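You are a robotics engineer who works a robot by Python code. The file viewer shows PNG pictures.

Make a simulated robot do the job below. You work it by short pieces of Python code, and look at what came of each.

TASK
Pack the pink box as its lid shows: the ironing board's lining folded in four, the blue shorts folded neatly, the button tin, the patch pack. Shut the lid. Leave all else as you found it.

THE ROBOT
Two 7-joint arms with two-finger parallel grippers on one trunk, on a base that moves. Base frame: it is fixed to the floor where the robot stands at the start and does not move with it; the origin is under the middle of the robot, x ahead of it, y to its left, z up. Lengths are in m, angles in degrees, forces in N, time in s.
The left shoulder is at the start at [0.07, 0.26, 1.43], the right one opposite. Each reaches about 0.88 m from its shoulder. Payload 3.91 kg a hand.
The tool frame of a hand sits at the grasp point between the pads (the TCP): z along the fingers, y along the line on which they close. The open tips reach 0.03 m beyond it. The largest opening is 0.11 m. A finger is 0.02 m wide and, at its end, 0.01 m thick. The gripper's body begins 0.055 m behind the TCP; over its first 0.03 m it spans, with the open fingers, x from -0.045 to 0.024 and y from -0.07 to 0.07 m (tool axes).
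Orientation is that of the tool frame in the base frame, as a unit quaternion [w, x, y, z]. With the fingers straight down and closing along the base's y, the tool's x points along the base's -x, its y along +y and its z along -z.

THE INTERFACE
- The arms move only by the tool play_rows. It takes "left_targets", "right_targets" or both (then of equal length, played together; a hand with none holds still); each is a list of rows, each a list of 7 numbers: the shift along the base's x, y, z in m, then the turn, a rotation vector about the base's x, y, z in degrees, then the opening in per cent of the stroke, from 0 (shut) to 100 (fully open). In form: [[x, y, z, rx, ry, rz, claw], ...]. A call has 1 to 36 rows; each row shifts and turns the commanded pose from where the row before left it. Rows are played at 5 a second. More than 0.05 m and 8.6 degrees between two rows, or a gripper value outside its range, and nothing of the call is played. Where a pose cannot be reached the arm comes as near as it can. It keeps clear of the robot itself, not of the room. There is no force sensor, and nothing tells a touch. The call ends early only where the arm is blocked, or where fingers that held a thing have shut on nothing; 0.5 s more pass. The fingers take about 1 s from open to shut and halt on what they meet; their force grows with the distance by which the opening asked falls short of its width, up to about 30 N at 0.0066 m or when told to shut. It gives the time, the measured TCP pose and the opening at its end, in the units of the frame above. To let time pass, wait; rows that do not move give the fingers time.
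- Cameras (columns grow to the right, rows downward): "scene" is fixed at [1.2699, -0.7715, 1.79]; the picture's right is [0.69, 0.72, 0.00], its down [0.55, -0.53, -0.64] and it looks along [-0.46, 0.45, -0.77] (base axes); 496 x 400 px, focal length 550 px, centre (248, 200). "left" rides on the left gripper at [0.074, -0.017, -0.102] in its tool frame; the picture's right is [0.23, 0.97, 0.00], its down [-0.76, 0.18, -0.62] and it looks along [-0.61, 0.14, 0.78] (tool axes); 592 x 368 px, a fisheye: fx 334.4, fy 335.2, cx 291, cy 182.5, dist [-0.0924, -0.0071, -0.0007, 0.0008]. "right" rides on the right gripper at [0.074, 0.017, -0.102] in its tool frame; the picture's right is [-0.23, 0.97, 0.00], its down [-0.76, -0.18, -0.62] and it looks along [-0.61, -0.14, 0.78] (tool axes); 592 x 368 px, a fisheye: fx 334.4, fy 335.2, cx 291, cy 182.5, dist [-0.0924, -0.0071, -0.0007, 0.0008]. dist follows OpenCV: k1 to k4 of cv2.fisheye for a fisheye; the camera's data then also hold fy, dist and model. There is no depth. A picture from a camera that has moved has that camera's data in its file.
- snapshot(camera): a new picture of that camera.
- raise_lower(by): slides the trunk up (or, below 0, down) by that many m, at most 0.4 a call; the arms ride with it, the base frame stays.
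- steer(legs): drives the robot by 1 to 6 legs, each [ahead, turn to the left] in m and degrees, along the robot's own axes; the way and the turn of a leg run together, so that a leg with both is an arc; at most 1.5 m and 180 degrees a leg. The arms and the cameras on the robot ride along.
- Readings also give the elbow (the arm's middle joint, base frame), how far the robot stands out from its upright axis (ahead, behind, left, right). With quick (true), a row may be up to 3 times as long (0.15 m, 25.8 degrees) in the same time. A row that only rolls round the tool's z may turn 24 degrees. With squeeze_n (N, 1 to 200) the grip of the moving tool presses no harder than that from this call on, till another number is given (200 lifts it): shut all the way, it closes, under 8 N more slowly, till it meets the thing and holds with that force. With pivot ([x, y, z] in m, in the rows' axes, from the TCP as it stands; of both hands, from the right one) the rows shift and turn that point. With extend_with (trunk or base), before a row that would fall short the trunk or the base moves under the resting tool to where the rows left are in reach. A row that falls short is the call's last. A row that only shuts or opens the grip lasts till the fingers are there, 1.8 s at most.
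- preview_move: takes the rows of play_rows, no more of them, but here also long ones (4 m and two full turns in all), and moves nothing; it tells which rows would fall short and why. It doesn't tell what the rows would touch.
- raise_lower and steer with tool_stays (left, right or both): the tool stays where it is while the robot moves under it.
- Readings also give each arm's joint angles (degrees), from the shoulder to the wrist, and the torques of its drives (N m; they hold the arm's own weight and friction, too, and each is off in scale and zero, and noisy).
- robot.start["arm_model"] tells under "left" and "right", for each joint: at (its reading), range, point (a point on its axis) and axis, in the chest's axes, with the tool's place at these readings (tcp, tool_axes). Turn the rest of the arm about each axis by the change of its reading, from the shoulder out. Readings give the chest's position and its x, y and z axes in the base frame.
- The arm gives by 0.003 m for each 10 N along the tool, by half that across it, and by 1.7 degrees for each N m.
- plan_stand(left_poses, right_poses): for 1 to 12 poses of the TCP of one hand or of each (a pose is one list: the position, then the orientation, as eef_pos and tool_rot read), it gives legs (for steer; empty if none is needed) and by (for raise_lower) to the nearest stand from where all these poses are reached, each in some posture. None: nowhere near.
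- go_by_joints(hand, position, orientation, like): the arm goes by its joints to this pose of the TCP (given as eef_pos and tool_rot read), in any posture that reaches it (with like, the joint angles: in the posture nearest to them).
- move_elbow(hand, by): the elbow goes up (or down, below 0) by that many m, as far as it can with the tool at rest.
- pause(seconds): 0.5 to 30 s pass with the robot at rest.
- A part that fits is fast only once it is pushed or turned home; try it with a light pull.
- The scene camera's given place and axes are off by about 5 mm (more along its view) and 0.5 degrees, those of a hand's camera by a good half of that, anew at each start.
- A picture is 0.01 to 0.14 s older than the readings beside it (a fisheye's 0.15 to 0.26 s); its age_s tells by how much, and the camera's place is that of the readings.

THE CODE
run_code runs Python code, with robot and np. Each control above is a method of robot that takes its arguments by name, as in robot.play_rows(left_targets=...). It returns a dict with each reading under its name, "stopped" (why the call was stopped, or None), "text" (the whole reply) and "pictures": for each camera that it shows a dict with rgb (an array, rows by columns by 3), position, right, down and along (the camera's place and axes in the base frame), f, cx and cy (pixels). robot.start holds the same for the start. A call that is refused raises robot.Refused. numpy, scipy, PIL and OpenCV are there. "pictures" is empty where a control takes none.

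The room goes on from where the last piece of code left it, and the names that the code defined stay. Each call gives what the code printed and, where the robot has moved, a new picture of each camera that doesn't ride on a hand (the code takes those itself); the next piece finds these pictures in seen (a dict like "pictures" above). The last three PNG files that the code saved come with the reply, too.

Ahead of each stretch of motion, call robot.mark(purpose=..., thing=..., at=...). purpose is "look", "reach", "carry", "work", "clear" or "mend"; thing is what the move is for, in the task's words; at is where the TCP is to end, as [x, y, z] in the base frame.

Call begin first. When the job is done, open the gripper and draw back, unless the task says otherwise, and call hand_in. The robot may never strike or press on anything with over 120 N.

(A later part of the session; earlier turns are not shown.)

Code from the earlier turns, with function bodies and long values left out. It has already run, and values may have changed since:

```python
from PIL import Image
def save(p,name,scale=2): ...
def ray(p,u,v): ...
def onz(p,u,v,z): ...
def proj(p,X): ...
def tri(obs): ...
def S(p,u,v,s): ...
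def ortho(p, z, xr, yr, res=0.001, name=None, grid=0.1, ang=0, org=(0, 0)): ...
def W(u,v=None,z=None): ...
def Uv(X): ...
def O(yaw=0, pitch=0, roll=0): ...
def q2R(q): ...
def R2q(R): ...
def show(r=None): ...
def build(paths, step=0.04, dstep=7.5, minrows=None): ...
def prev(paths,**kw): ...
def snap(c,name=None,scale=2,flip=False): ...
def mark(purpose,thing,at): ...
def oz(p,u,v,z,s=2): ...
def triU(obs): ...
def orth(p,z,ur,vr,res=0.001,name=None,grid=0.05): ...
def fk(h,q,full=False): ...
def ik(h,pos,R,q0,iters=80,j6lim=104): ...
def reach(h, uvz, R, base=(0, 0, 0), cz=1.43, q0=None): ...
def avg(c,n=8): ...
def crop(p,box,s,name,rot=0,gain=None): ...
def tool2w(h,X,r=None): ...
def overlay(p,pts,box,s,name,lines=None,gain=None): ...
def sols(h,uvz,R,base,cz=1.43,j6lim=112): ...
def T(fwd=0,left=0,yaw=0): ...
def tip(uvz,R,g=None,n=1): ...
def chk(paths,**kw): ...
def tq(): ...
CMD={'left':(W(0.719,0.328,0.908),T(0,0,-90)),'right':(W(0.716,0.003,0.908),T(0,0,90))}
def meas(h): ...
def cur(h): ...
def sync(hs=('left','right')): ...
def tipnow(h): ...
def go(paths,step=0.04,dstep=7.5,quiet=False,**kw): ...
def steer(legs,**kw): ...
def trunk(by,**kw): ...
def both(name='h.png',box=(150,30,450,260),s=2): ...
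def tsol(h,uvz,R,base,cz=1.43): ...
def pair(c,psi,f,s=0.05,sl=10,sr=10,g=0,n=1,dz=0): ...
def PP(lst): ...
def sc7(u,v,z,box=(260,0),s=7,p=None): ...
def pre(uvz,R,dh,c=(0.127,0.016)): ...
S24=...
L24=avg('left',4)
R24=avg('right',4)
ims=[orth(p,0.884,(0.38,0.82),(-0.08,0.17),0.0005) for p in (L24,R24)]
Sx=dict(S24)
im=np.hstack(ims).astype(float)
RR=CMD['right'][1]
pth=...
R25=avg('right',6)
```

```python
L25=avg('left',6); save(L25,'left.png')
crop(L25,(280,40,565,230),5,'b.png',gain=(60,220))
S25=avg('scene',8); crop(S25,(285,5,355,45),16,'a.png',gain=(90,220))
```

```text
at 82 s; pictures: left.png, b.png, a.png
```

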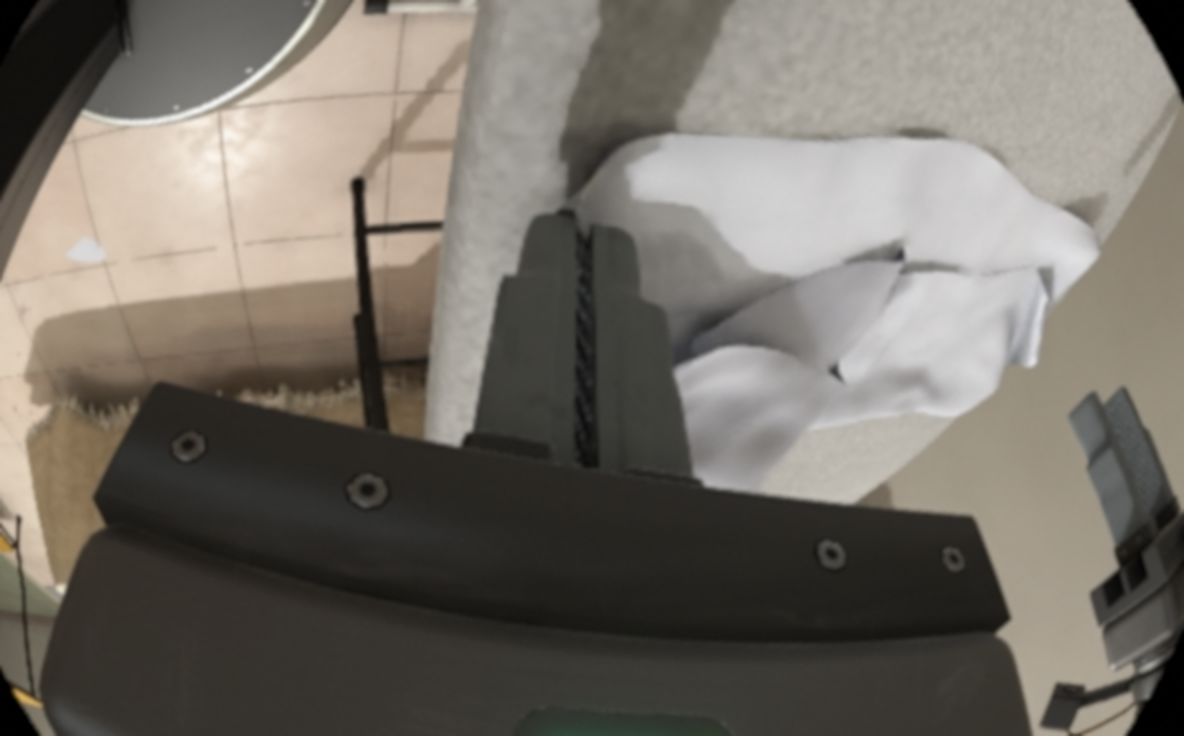

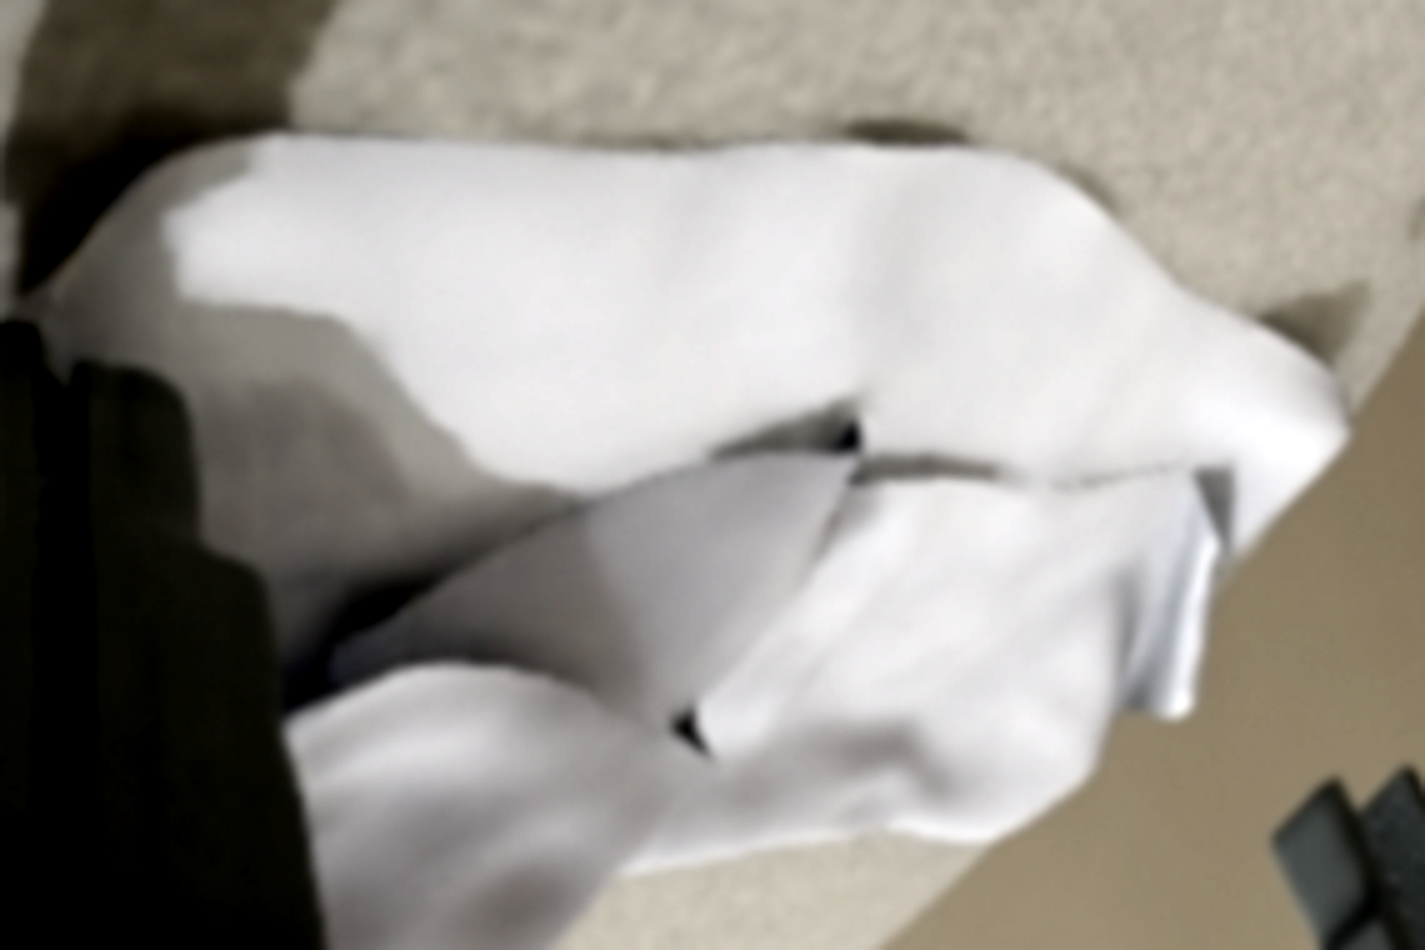

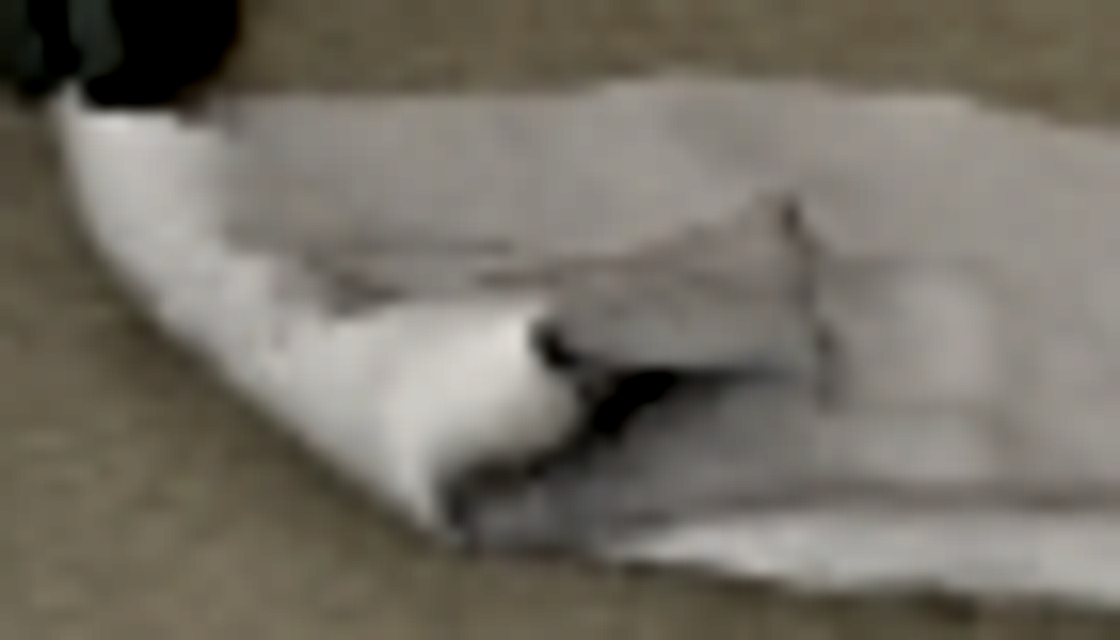

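```python
print('corner',triU([S(L25,904,260,2),S(R25,1009,172,2)]))
print('edge far',triU([S(L25,838,366,2),S(R25,992,40,2)]))
print('lower flap top',triU([S(L25,842,382,2),S(R25,987,6,2)]))
ims=[orth(p,0.892,(0.40,0.66),(-0.04,0.16),0.0004,grid=0.02) for p in (L25,R25)]
im=np.hstack(ims).astype(float); Image.fromarray(np.clip((im-70)/150*255,0,255).astype(np.uint8)).save('a.png')
```

```text
corner (array([0.5537, 0.0854, 0.8874]), [0.0012, 0.0012])
edge far (array([0.5582, 0.0304, 0.8892]), [0.0033, 0.0033])
lower flap top (array([0.5627, 0.0196, 0.8924]), [0.0002, 0.0002])
at 82 s; pictures: a.png
```

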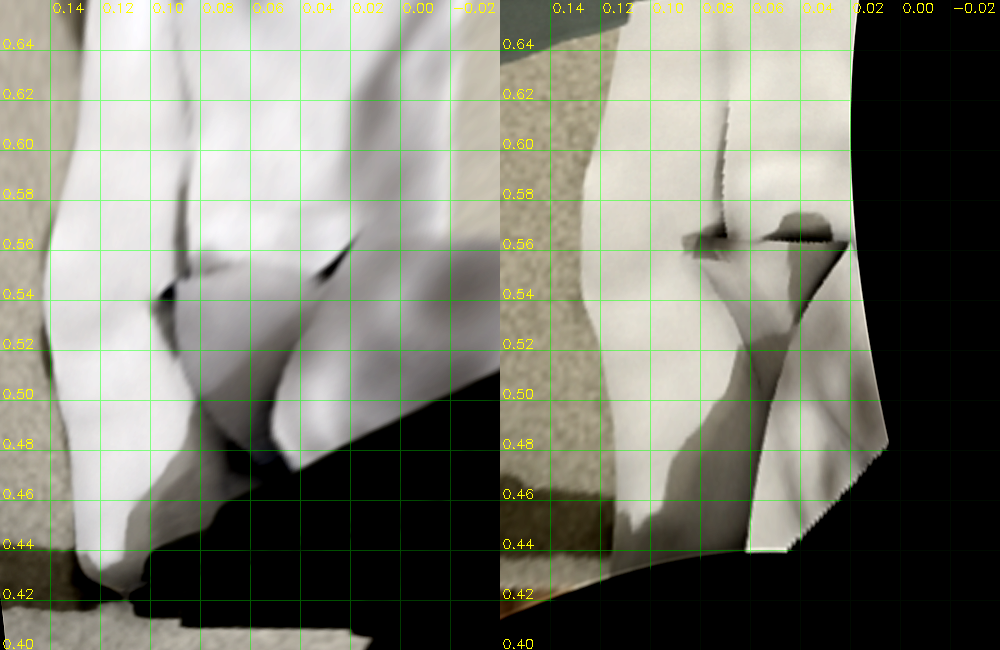

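```python
RRg=T(0,0,180)
pth={'right':[tip((0.70,0.116,0.925),RRg,33)]}
if chk({'right':pth['right']+[tip((0.70,0.116,0.878),RRg,33)]}):
    mark('mend',"the ironing board's lining",(0.70,0.116,0.955))
    go(pth,dstep=8)
    R26=avg('right',3); save(R26,'right.png')
    orth(R26,0.89,(0.62,0.78),(0.02,0.2),0.0002,'a.png',grid=0.02)
```

```text
15 rows: right hand would fall short: row 12, 13, 14, 15 (row 12: joint 2, 3 at its end (1 is at the shoulder); short by 0.004 m and 3.0 degrees; the last pose is in reach with the trunk moved by -0.1 m; with extend_with the robot looks for a place from which the rows are in reach)
at 82 s; pictures: scene
```

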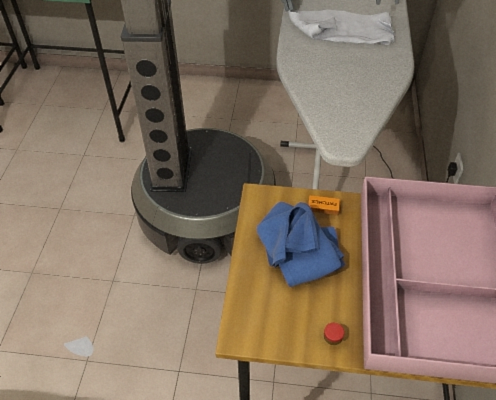

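```python
mark('mend',"the ironing board's lining",(0.70,0.116,0.955))
steer([[0,25]],tool_stays='both')
if chk({'right':pth['right']+[tip((0.70,0.116,0.878),RRg,33)]}):
    go(pth,dstep=8)
    R26=avg('right',3); save(R26,'right.png')
    orth(R26,0.89,(0.62,0.78),(0.02,0.2),0.0002,'a.png',grid=0.02)
```

```text
t 86.7 stopped None base [0.1274 0.0159] 30.2 chest z 1.4303
  left UVz [0.4156 0.1045 0.9256] ypr [-94.   11.2  20.6] w 0.0019 j [65.0, -4.6, -123.6, 105.8, -43.7, -48.3, 64.2] elb [0.3741 0.3926 1.256 ]
  right UVz [0.6983 0.065  0.9862] ypr [90.2  0.  -4.9] w 0.04 j [84.1, 27.1, -119.7, 92.7, -58.2, -11.7, 95.0] elb [ 0.6921 -0.1313  1.379 ]
14 rows: every row is in reach
t 89.6 stopped None base [0.1274 0.0159] 30.1 chest z 1.4303
  left UVz [0.4156 0.1047 0.9256] ypr [-94.   11.2  20.6] w 0.0019 j [65.0, -4.6, -123.6, 105.8, -43.7, -48.3, 64.2] elb [0.3741 0.3926 1.256 ]
  right UVz [0.7005 0.1164 0.9553] ypr [-179.8    0.2   -0.1] w 0.0366 j [81.8, 17.6, -123.2, 77.2, -53.4, 0.0, 1.7] elb [ 0.6773 -0.0723  1.361 ]
  tips [0.4258 0.0985 0.8981] [0.7004 0.1164 0.9253] meas-cmd [array([0.1, 0.2, 0. ]), array([0.5, 0.4, 0.3])]
at 90 s; pictures: scene, right.png, a.png
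```

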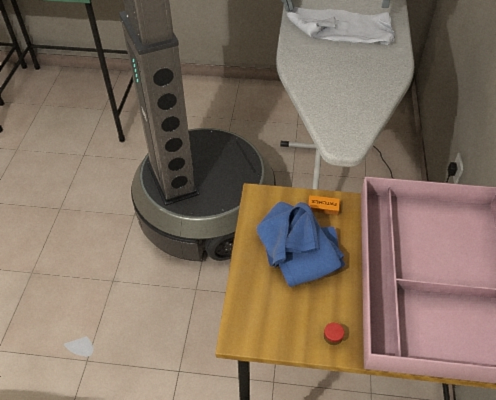

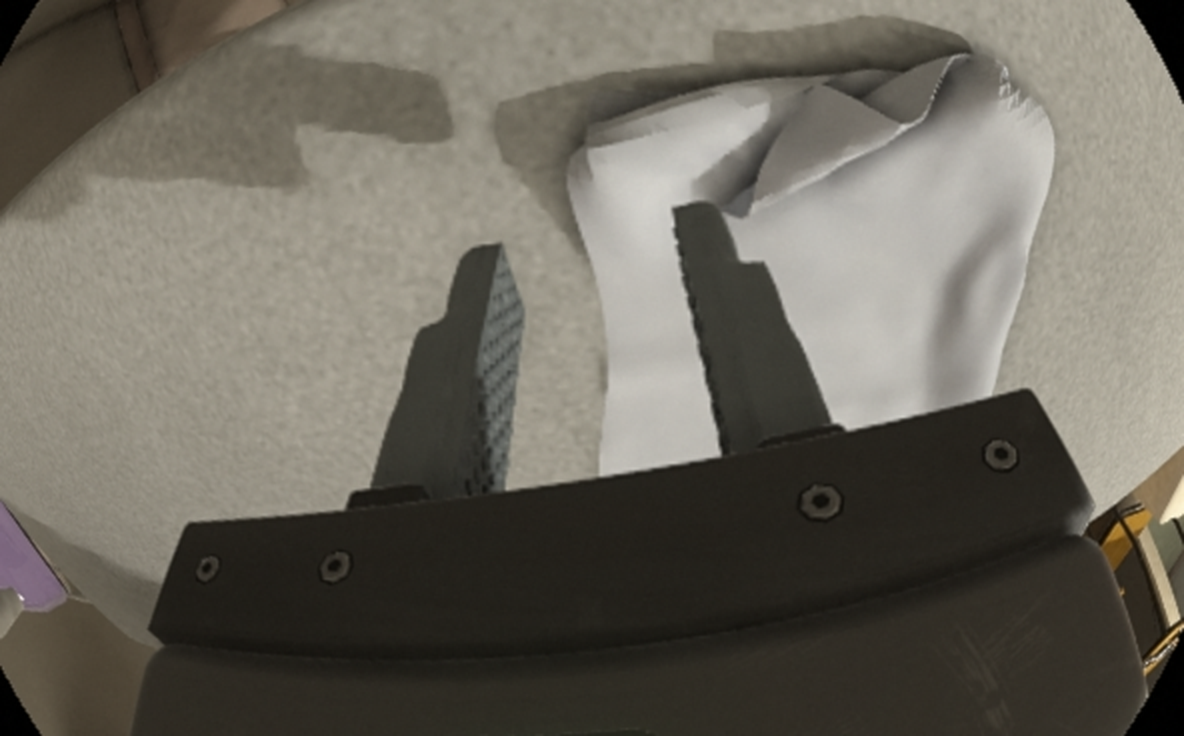

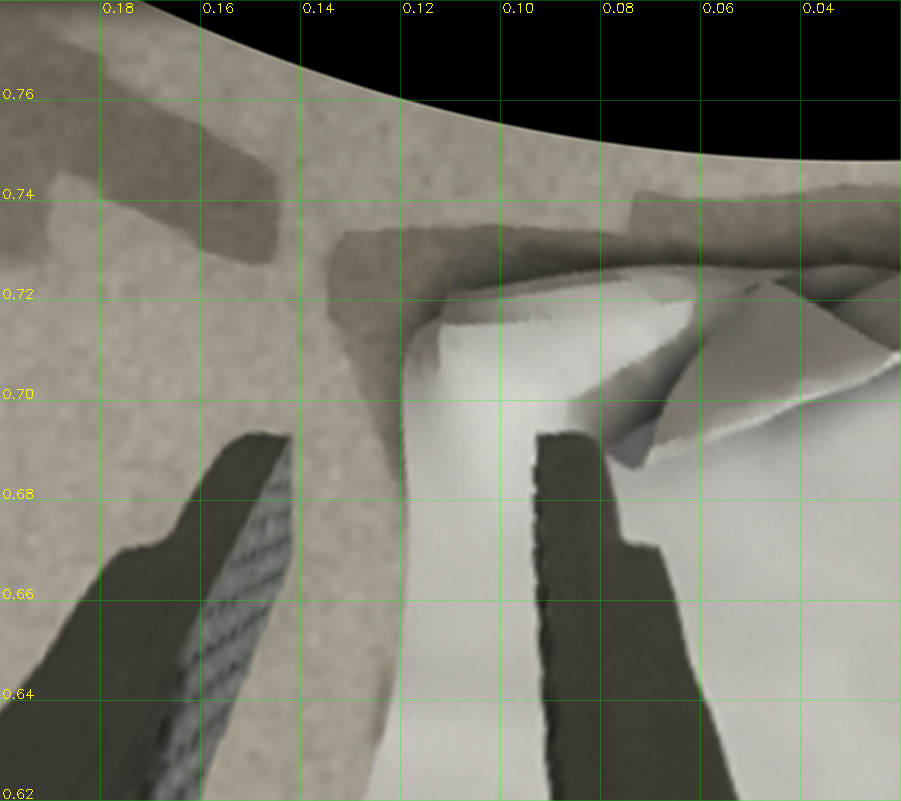

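```python
mark('mend',"the ironing board's lining",(0.705,0.115,0.908))
go({'right':[tip((0.705,0.115,0.89),RRg,33,1),tip((0.705,0.115,0.878),RRg,33,2),(None,None,33,1),(None,None,0,1)]})
R27=snap('right','right.png')
for f in (45,55,35):
    pth={'left':[tip((0.425,0.10,0.95),T(10,0,-80),0),tip((0.43,0.07,1.07),T(20,20,-60),0),tip((0.43,0.05,1.19),T(30,f-10,-50),0)],
         'right':[tip((0.72,0.112,0.95),T(0,8,180),0),tip((0.735,0.07,1.07),T(5,25,170),0),tip((0.745,0.05,1.19),T(10,f,165),0)]}
    if chk(pth): break
```

```text
t 91.6 stopped None base [0.1274 0.0159] 30.1 chest z 1.4303
  left UVz [0.4151 0.1041 0.9257] ypr [-94.   11.   20.7] w 0.0019 j [65.0, -4.6, -123.6, 105.8, -43.7, -48.3, 64.1] elb [0.3741 0.3926 1.256 ]
  right UVz [0.7054 0.1141 0.9107] ypr [-180.    -0.2    0.3] w 0.0022 j [76.5, 15.1, -124.5, 68.6, -50.4, 0.3, -2.1] elb [ 0.6649 -0.0607  1.327 ]
  tips [0.4253 0.098  0.8982] [0.7056 0.114  0.8807] meas-cmd [array([-0.5, -0.4,  0.1]), array([ 0.4, -0.9,  2.7])]
12 rows: left hand would fall short: row 5, 6, 7, 8, 9, 10, 11, 12 (row 5: joint 2, 5 at its end (1 is at the shoulder); short by 0.017 m and 4.0 degrees; no clear posture reaches the last pose from here; with extend_with the robot looks for a place from which the rows are in reach)
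13 rows: left hand would fall short: row 5, 6, 7, 8, 9, 10, 11, 12, 13 (row 5: joint 2, 5 at its end (1 is at the shoulder); short by 0.017 m and 4.0 degrees; no clear posture reaches the last pose from here; with extend_with the robot looks for a place from which the rows are in reach)
11 rows: left hand would fall short: row 5, 6, 7, 8, 9, 10, 11 (row 5: joint 2, 5 at its end (1 is at the shoulder); short by 0.017 m and 4.0 degrees; no clear posture reaches the last pose from here; with extend_with the robot looks for a place from which the rows are in reach)
at 92 s; pictures: scene, right.png
```

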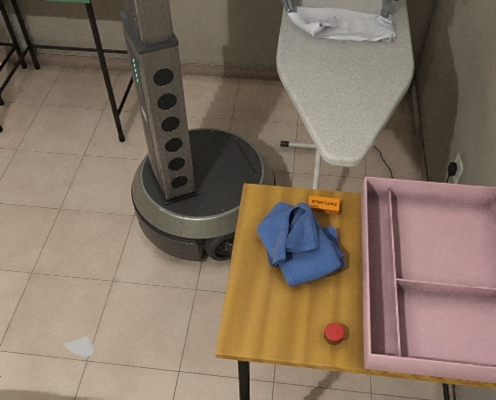

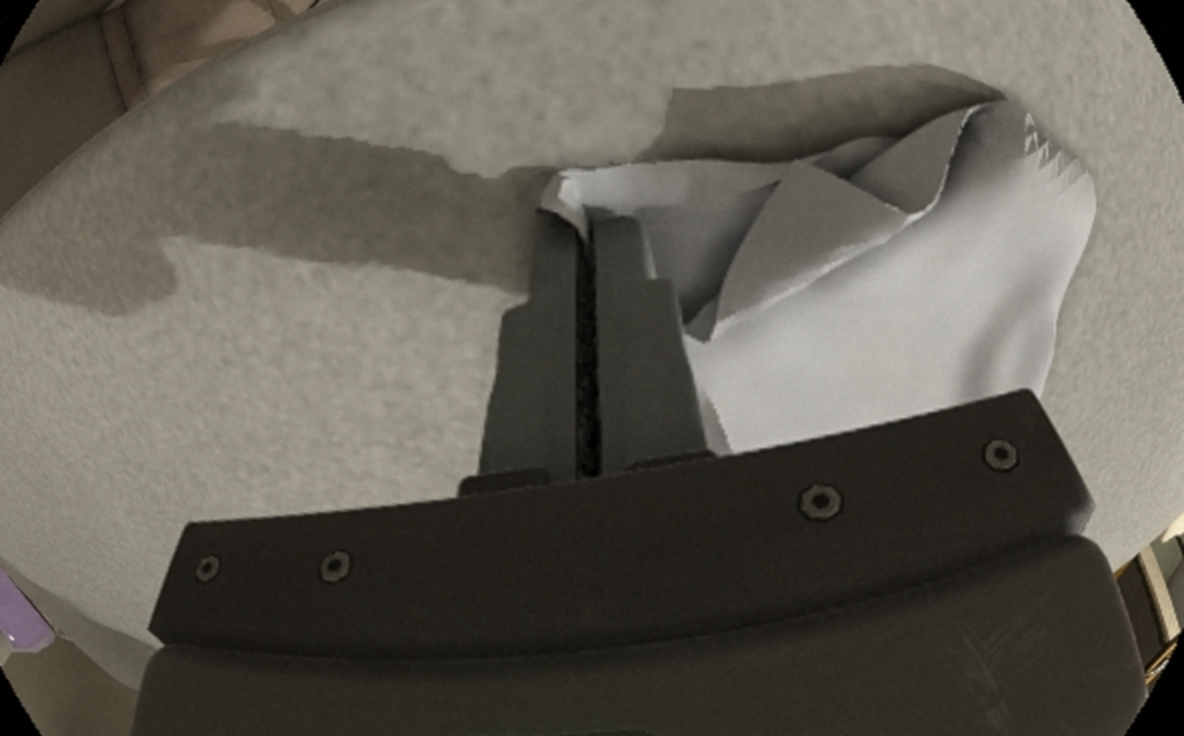

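```python
def okp(paths,**kw):
    rows=build(paths,**kw); n=len(list(rows.values())[0])
    if n>36: rows=build(paths,step=10,dstep=1000)
    t=robot.preview_move(**{h+'_targets':v for h,v in rows.items()})['text']
    return 'every row is in reach' in t,t
import itertools
res=[]
for f,l,y in itertools.product((15,30,45),(-35,-20,0),(-90,-60)):
    pth={'left':[tip((0.43,0.08,0.96),T(15,-12,-90),0),tip((0.45,0.0,1.08),T((f+15)/2,(l-12)/2,(y-90)/2),0),tip((0.46,-0.02,1.18),T(f,l,y),0)],
         'right':[tip((0.725,0.095,0.96),T(0,3,180),0),tip((0.755,0.0,1.08),T(10,15,170),0),tip((0.77,-0.03,1.18),T(20,25,160),0)]}
    ok,t=okp(pth); print(f,l,y,ok,'' if ok else t[:150])
```

```text
15 -35 -90 True 
15 -35 -60 True 
15 -20 -90 True 
15 -20 -60 True 
15 0 -90 False left hand would fall short: row 7, 8, 9, 10 (row 7: joint 2, 5 at its end (1 is at the shoulder); short by 0.033 m and 2.0 degrees; no clear posture r
15 0 -60 False left hand would fall short: row 7, 8, 9, 10 (row 7: joint 2, 5 at its end (1 is at the shoulder); short by 0.034 m and 4.0 degrees; no clear posture r
30 -35 -90 True 
30 -35 -60 True 
30 -20 -90 True 
30 -20 -60 True 
30 0 -90 False left hand would fall short: row 6, 7, 8, 9, 10 (row 6: joint 2, 5 at its end (1 is at the shoulder); short by 0.007 m and 1.0 degrees; the last pose i
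30 0 -60 False left hand would fall short: row 6, 7, 8, 9, 10 (row 6: joint 2, 5 at its end (1 is at the shoulder); short by 0.007 m and 1.0 degrees; the last pose i
45 -35 -90 True 
45 -35 -60 True 
45 -20 -90 False left hand would fall short: row 8, 9, 10 (row 8: joint 2, 5 at its end (1 is at the shoulder); short by 0.022 m and 4.0 degrees; the last pose is in r
45 -20 -60 False left hand would fall short: row 8, 9, 10 (row 8: joint 2, 5 at its end (1 is at the shoulder); short by 0.022 m and 4.0 degrees; the last pose is in r
45 0 -90 False left hand would fall short: row 6, 7, 8, 9, 10 (row 6: joint 2, 5 at its end (1 is at the shoulder); short by 0.019 m and 2.0 degrees; the last pose i
45 0 -60 False left hand would fall short: row 6, 7, 8, 9, 10 (row 6: joint 2, 5 at its end (1 is at the shoulder); short by 0.016 m and 2.0 degrees; the last pose i
at 92 s; pictures: scene
```

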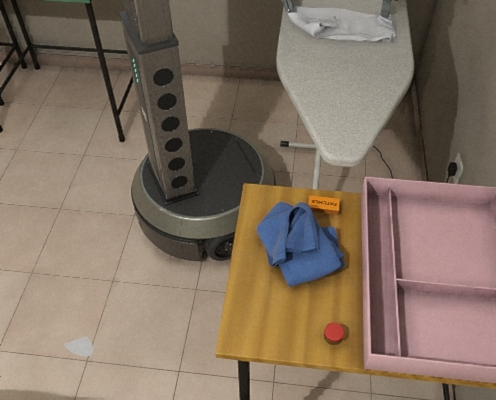

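```python
pth={'left':[tip((0.43,0.08,0.96),T(15,-12,-90),0),tip((0.44,0.0,1.07),T(15,-18,-90),0),tip((0.445,-0.03,1.17),T(15,-22,-90),0)],
     'right':[tip((0.722,0.095,0.96),T(0,3,180),0),tip((0.742,0.0,1.07),T(5,10,175),0),tip((0.75,-0.03,1.17),T(10,15,170),0)]}
if chk(pth):
    mark('mend',"the ironing board's lining",(0.445,-0.02,1.2))
    go(pth,step=0.03)
    L28=snap('left','left.png'); R28=snap('right','right.png'); S28=avg('scene',4); crop(S28,(260,0,430,90),7,'a.png',gain=(40,230))
```

```text
10 rows: every row is in reach
t 94.7 stopped None base [0.1274 0.0159] 30.1 chest z 1.4311
  left UVz [ 0.44   -0.0184  1.1975] ypr [-95.9  21.2  16.5] w 0.0019 j [95.1, -20.7, -91.5, 117.0, -67.8, -17.8, 102.5] elb [0.435  0.3046 1.461 ]
  right UVz [ 0.744  -0.0378  1.1986] ypr [170.5  -6.9 -16.5] w 0.0022 j [111.9, 57.8, -117.3, 117.3, -61.6, -2.5, 6.5] elb [ 0.6573 -0.3335  1.502 ]
  tips [ 0.4473 -0.0296  1.1707] [ 0.7488 -0.03    1.17  ] meas-cmd [array([2.2, 0.4, 0.6]), array([-0.9, -0.1,  0.1])]
at 96 s; pictures: scene, left.png, right.png, a.png
```

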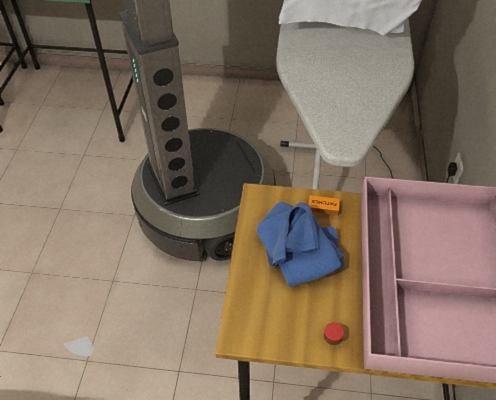

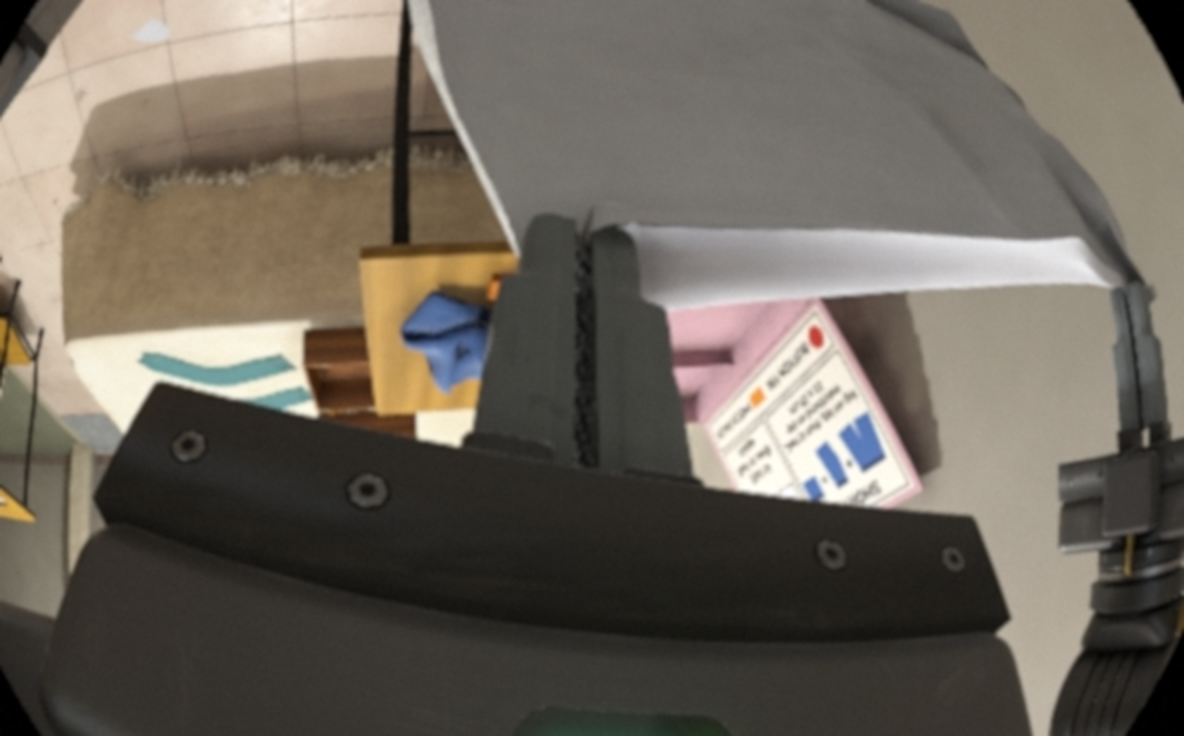

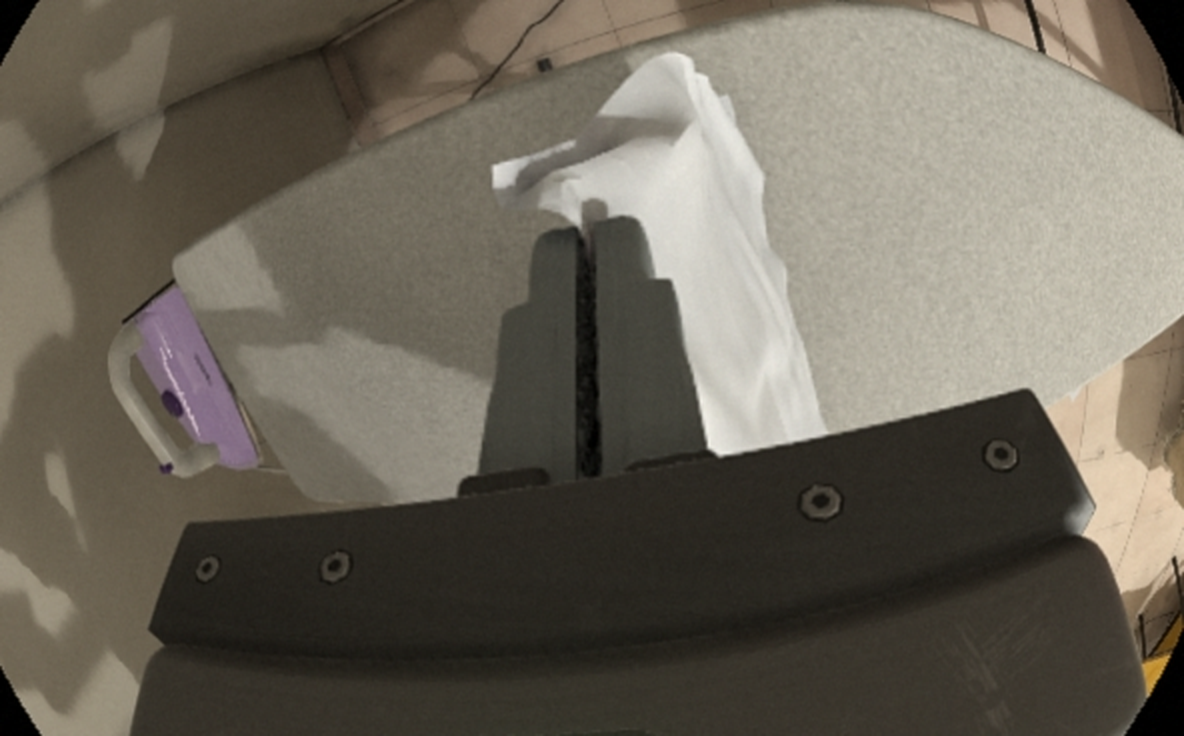

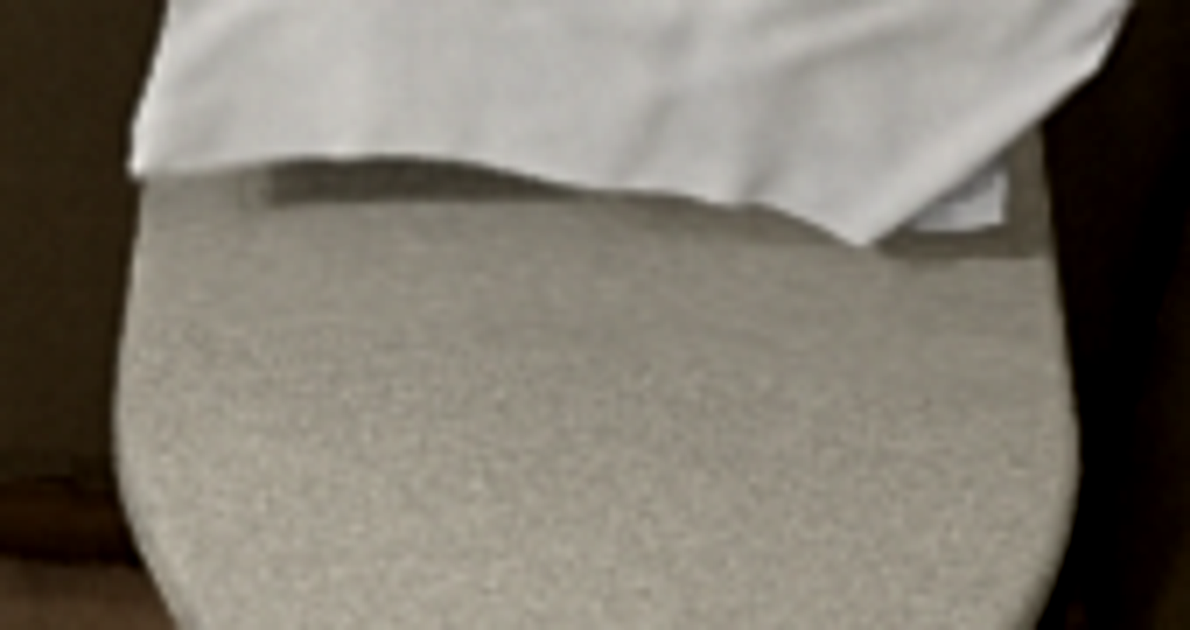

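```python
ul,ur=0.438,0.734
pth={'left':[tip((ul,-0.01,1.14),T(15,-22,-90),0,2),tip((ul,0.11,1.02),T(12,-20,-90),0),tip((ul,0.235,0.91),T(10,-18,-90),0),tip((ul,0.31,0.90),T(10,-18,-90),0)],
     'right':[tip((ur,-0.01,1.14),T(10,15,170),0,2),tip((ur,0.11,1.02),T(8,15,172),0),tip((ur,0.235,0.91),T(8,20,175),0),tip((ur,0.31,0.90),T(10,28,175),0)]}
if chk(pth,step=0.03):
    mark('mend',"the ironing board's lining",(0.435,0.32,0.93))
    go(pth,step=0.03)
    L29=snap('left','left.png'); R29=snap('right','right.png'); S29=avg('scene',4); crop(S29,(260,0,430,90),7,'a.png',gain=(40,230))
```

```text
17 rows: every row is in reach
t 101.0 stopped None base [0.1274 0.0159] 30.1 chest z 1.4301
  left UVz [0.4329 0.3205 0.9282] ypr [-93.4  17.6  10.9] w 0.0019 j [69.3, 27.2, -114.7, 100.8, -39.0, -15.9, 32.2] elb [0.2635 0.5633 1.295 ]
  right UVz [0.7291 0.2963 0.9266] ypr [175.5  -7.5 -28.6] w 0.0019 j [70.8, 6.8, -117.6, 53.5, -25.8, -3.8, -6.4] elb [ 0.6335 -0.014   1.292 ]
  tips [0.438  0.3113 0.9001] [0.7337 0.3104 0.9005] meas-cmd [array([-0.2,  1.3,  0.1]), array([-0.3,  0.4,  0.5])]
at 101 s; pictures: scene, left.png, right.png, a.png
```

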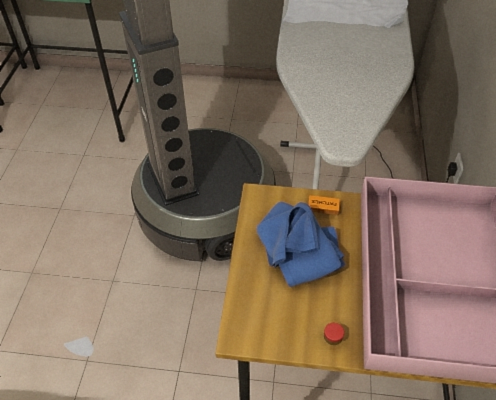

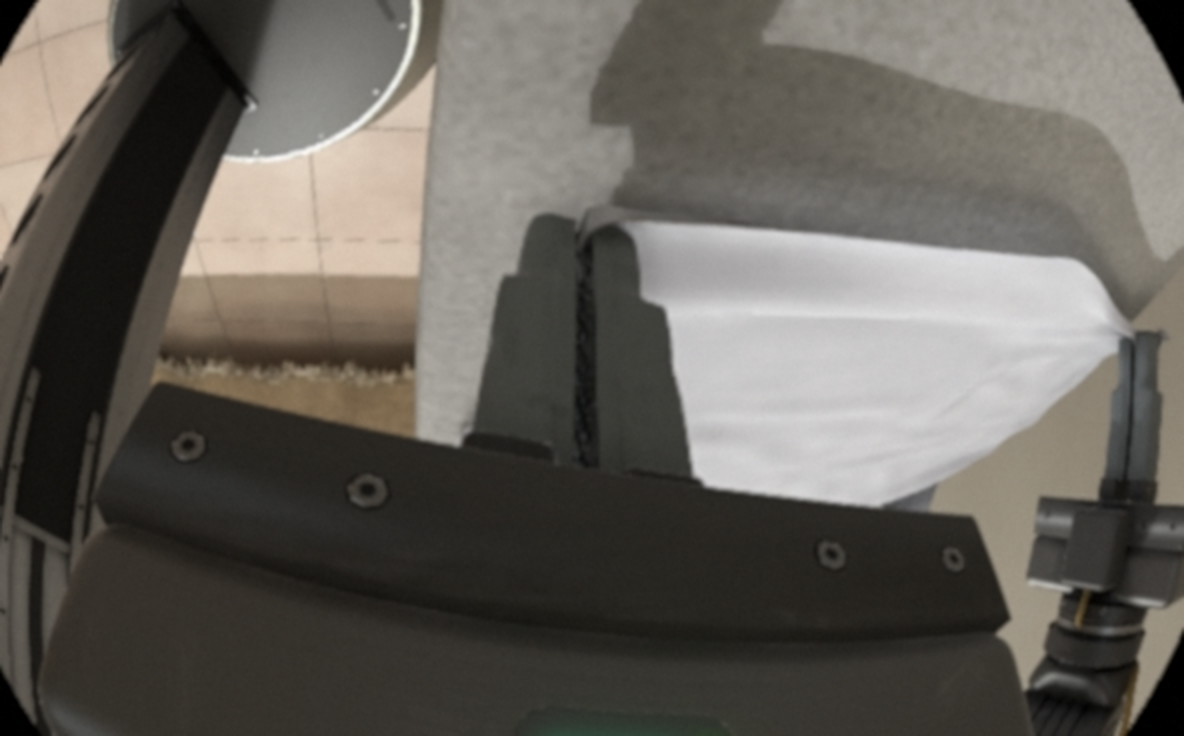

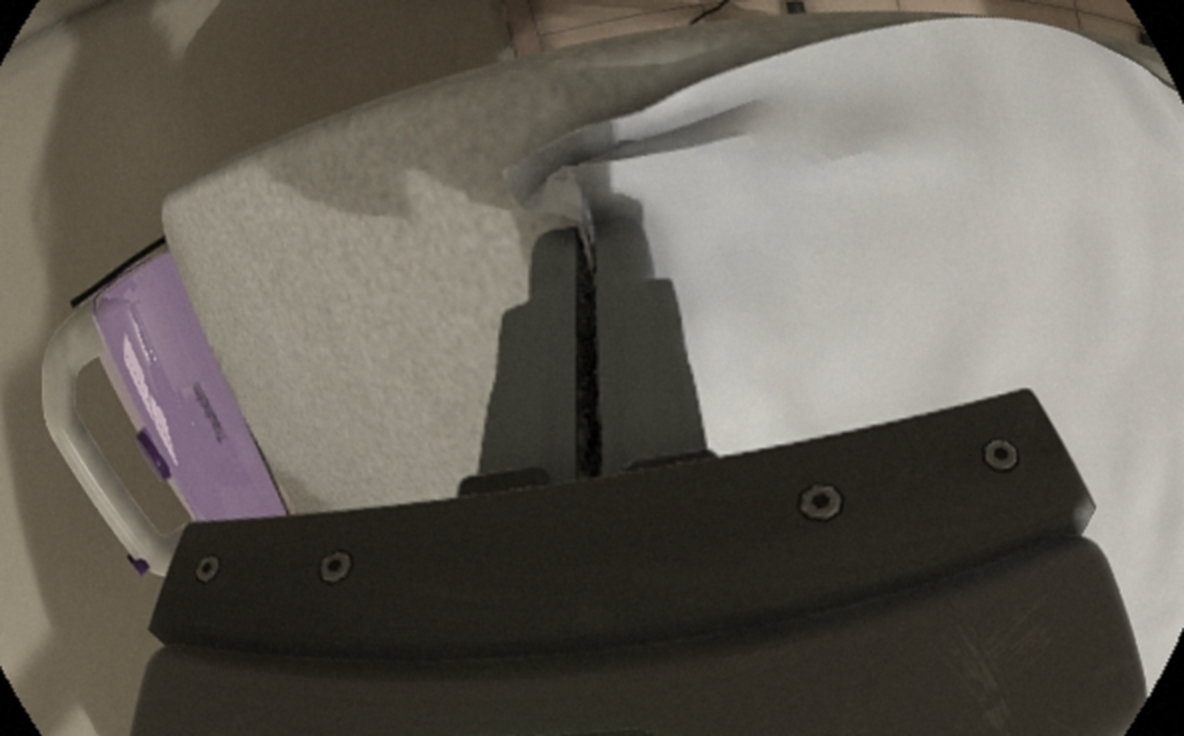

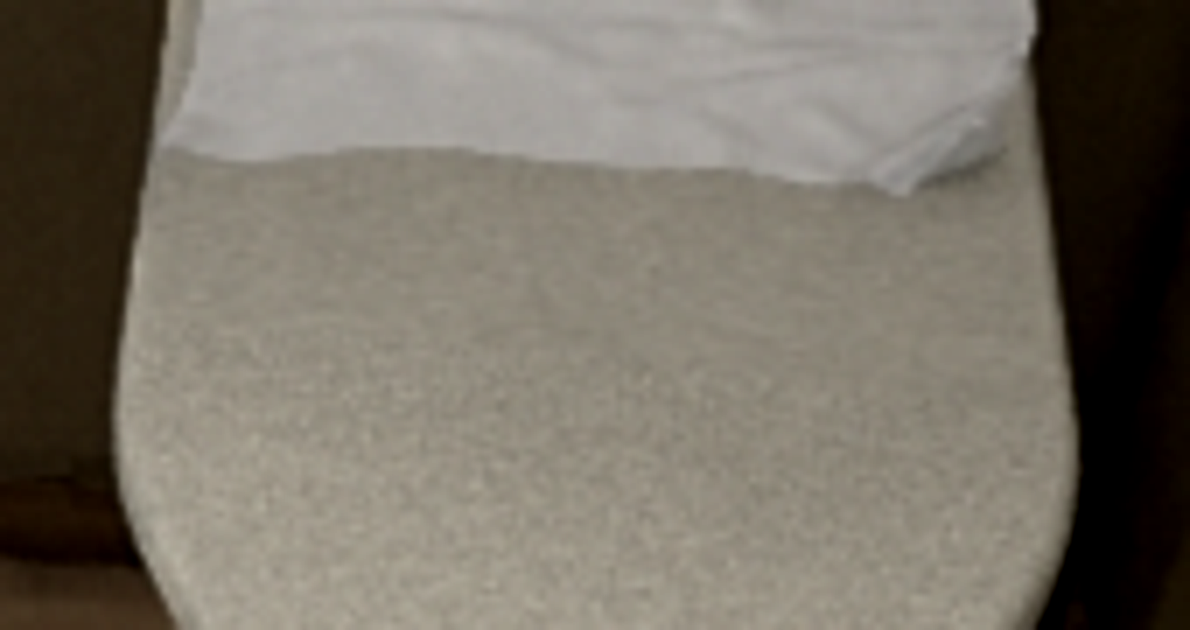

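```python
def sfix(p):
    q=dict(p); q['position']=p['position']-W(0.018,0.005,0); return q
S29=avg('scene',10)
ims=[orth(p,0.882,(0.36,0.82),(0.0,0.36),0.0007) for p in (L29,R29,sfix(S29))]
im=np.hstack(ims).astype(float); Image.fromarray(np.clip((im-70)/150*255,0,255).astype(np.uint8)).save('a.png')
crop(S29,(360,0,420,36),18,'b.png',gain=(80,200))
```

```text
at 101 s; pictures: a.png, b.png
```

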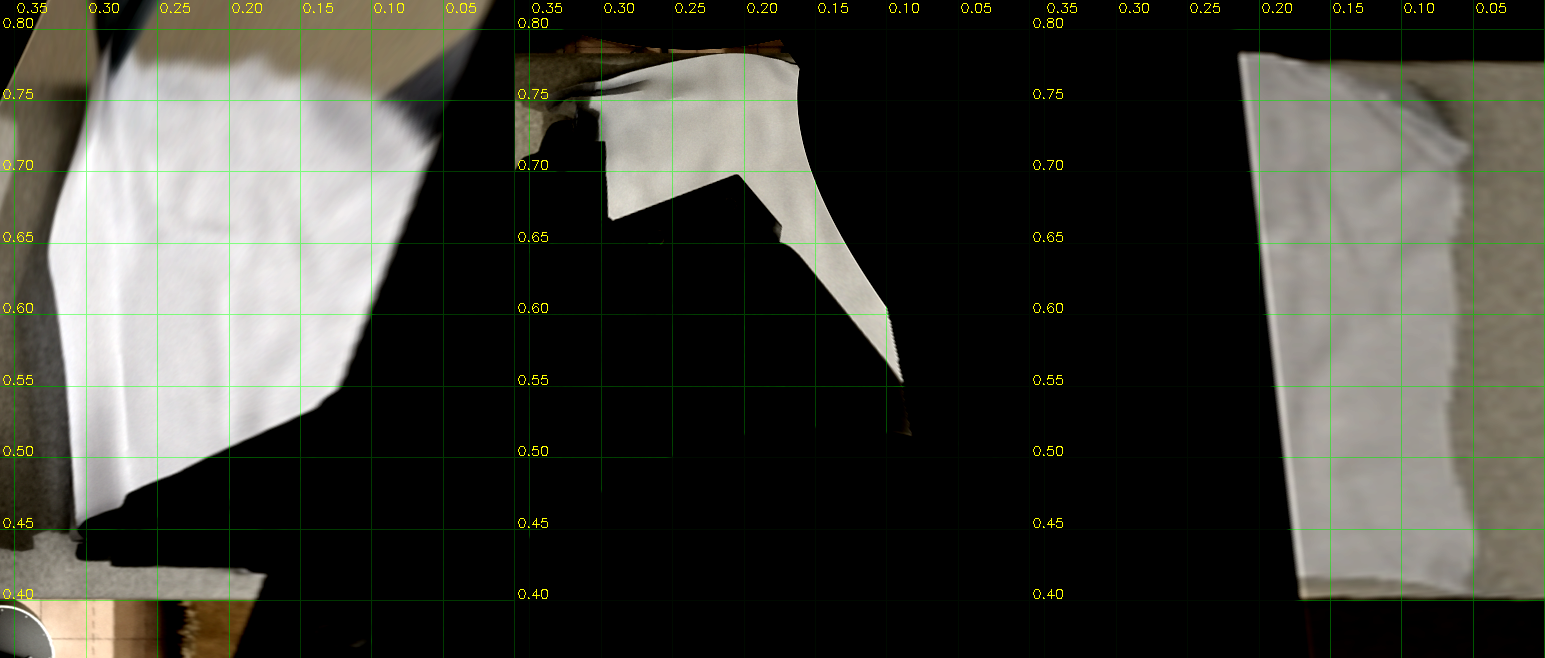

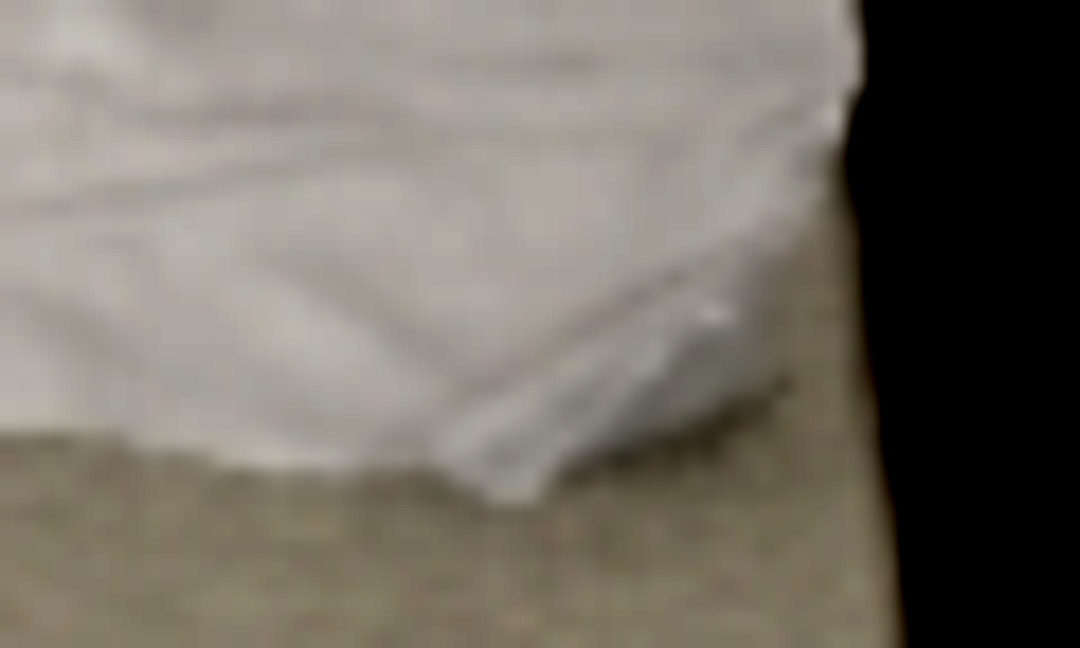

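```python
arc=[(0.285,0.94,0.15),(0.235,0.975,0.35),(0.185,0.98,0.55),(0.125,0.945,0.8),(0.080,0.900,1.0)]
for le in (10,0,-8,-15):
    pth={'left':[tip((ul-0.002*s,v,z),T(10,-18+(le+18)*s,-90),0,2) for v,z,s in arc],
         'right':[tip((ur-0.002*s,v,z),T(10-5*s,28+10*s,175+5*s),0,2) for v,z,s in arc]}
    if chk(pth):
        mark('work',"the ironing board's lining",(0.43,0.08,0.93))
        go(pth)
        L30=snap('left','left.png'); R30=snap('right','right.png'); S30=avg('scene',4); crop(S30,(260,0,430,90),7,'a.png',gain=(40,230))
        break
```

```text
10 rows: left hand would fall short: row 10 (row 10: the arm would meet the robot's body; short by 0.032 m and 3.0 degrees; the last pose is in reach with the trunk moved by -0.05 m; with extend_with the robot looks for a place from which the rows are in reach)
10 rows: every row is in reach
t 103.8 stopped None base [0.1274 0.0159] 30.1 chest z 1.4307
  left UVz [0.4309 0.0792 0.9299] ypr [-90.2  -0.2  10.1] w 0.0019 j [64.8, -18.6, -118.0, 91.5, -69.7, -34.3, 81.0] elb [0.4004 0.3021 1.269 ]
  right UVz [0.7293 0.0603 0.9242] ypr [-180.    -4.8  -37.9] w 0.0019 j [68.1, 44.1, -121.1, 85.8, -5.6, -2.0, -25.6] elb [ 0.6684 -0.2557  1.308 ]
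  tips [0.4361 0.0793 0.9004] [0.7313 0.0788 0.9006] meas-cmd [array([ 0.1, -0.8,  0.4]), array([-0.6, -1.2,  0.6])]
at 104 s; pictures: scene, left.png, right.png, a.png
```

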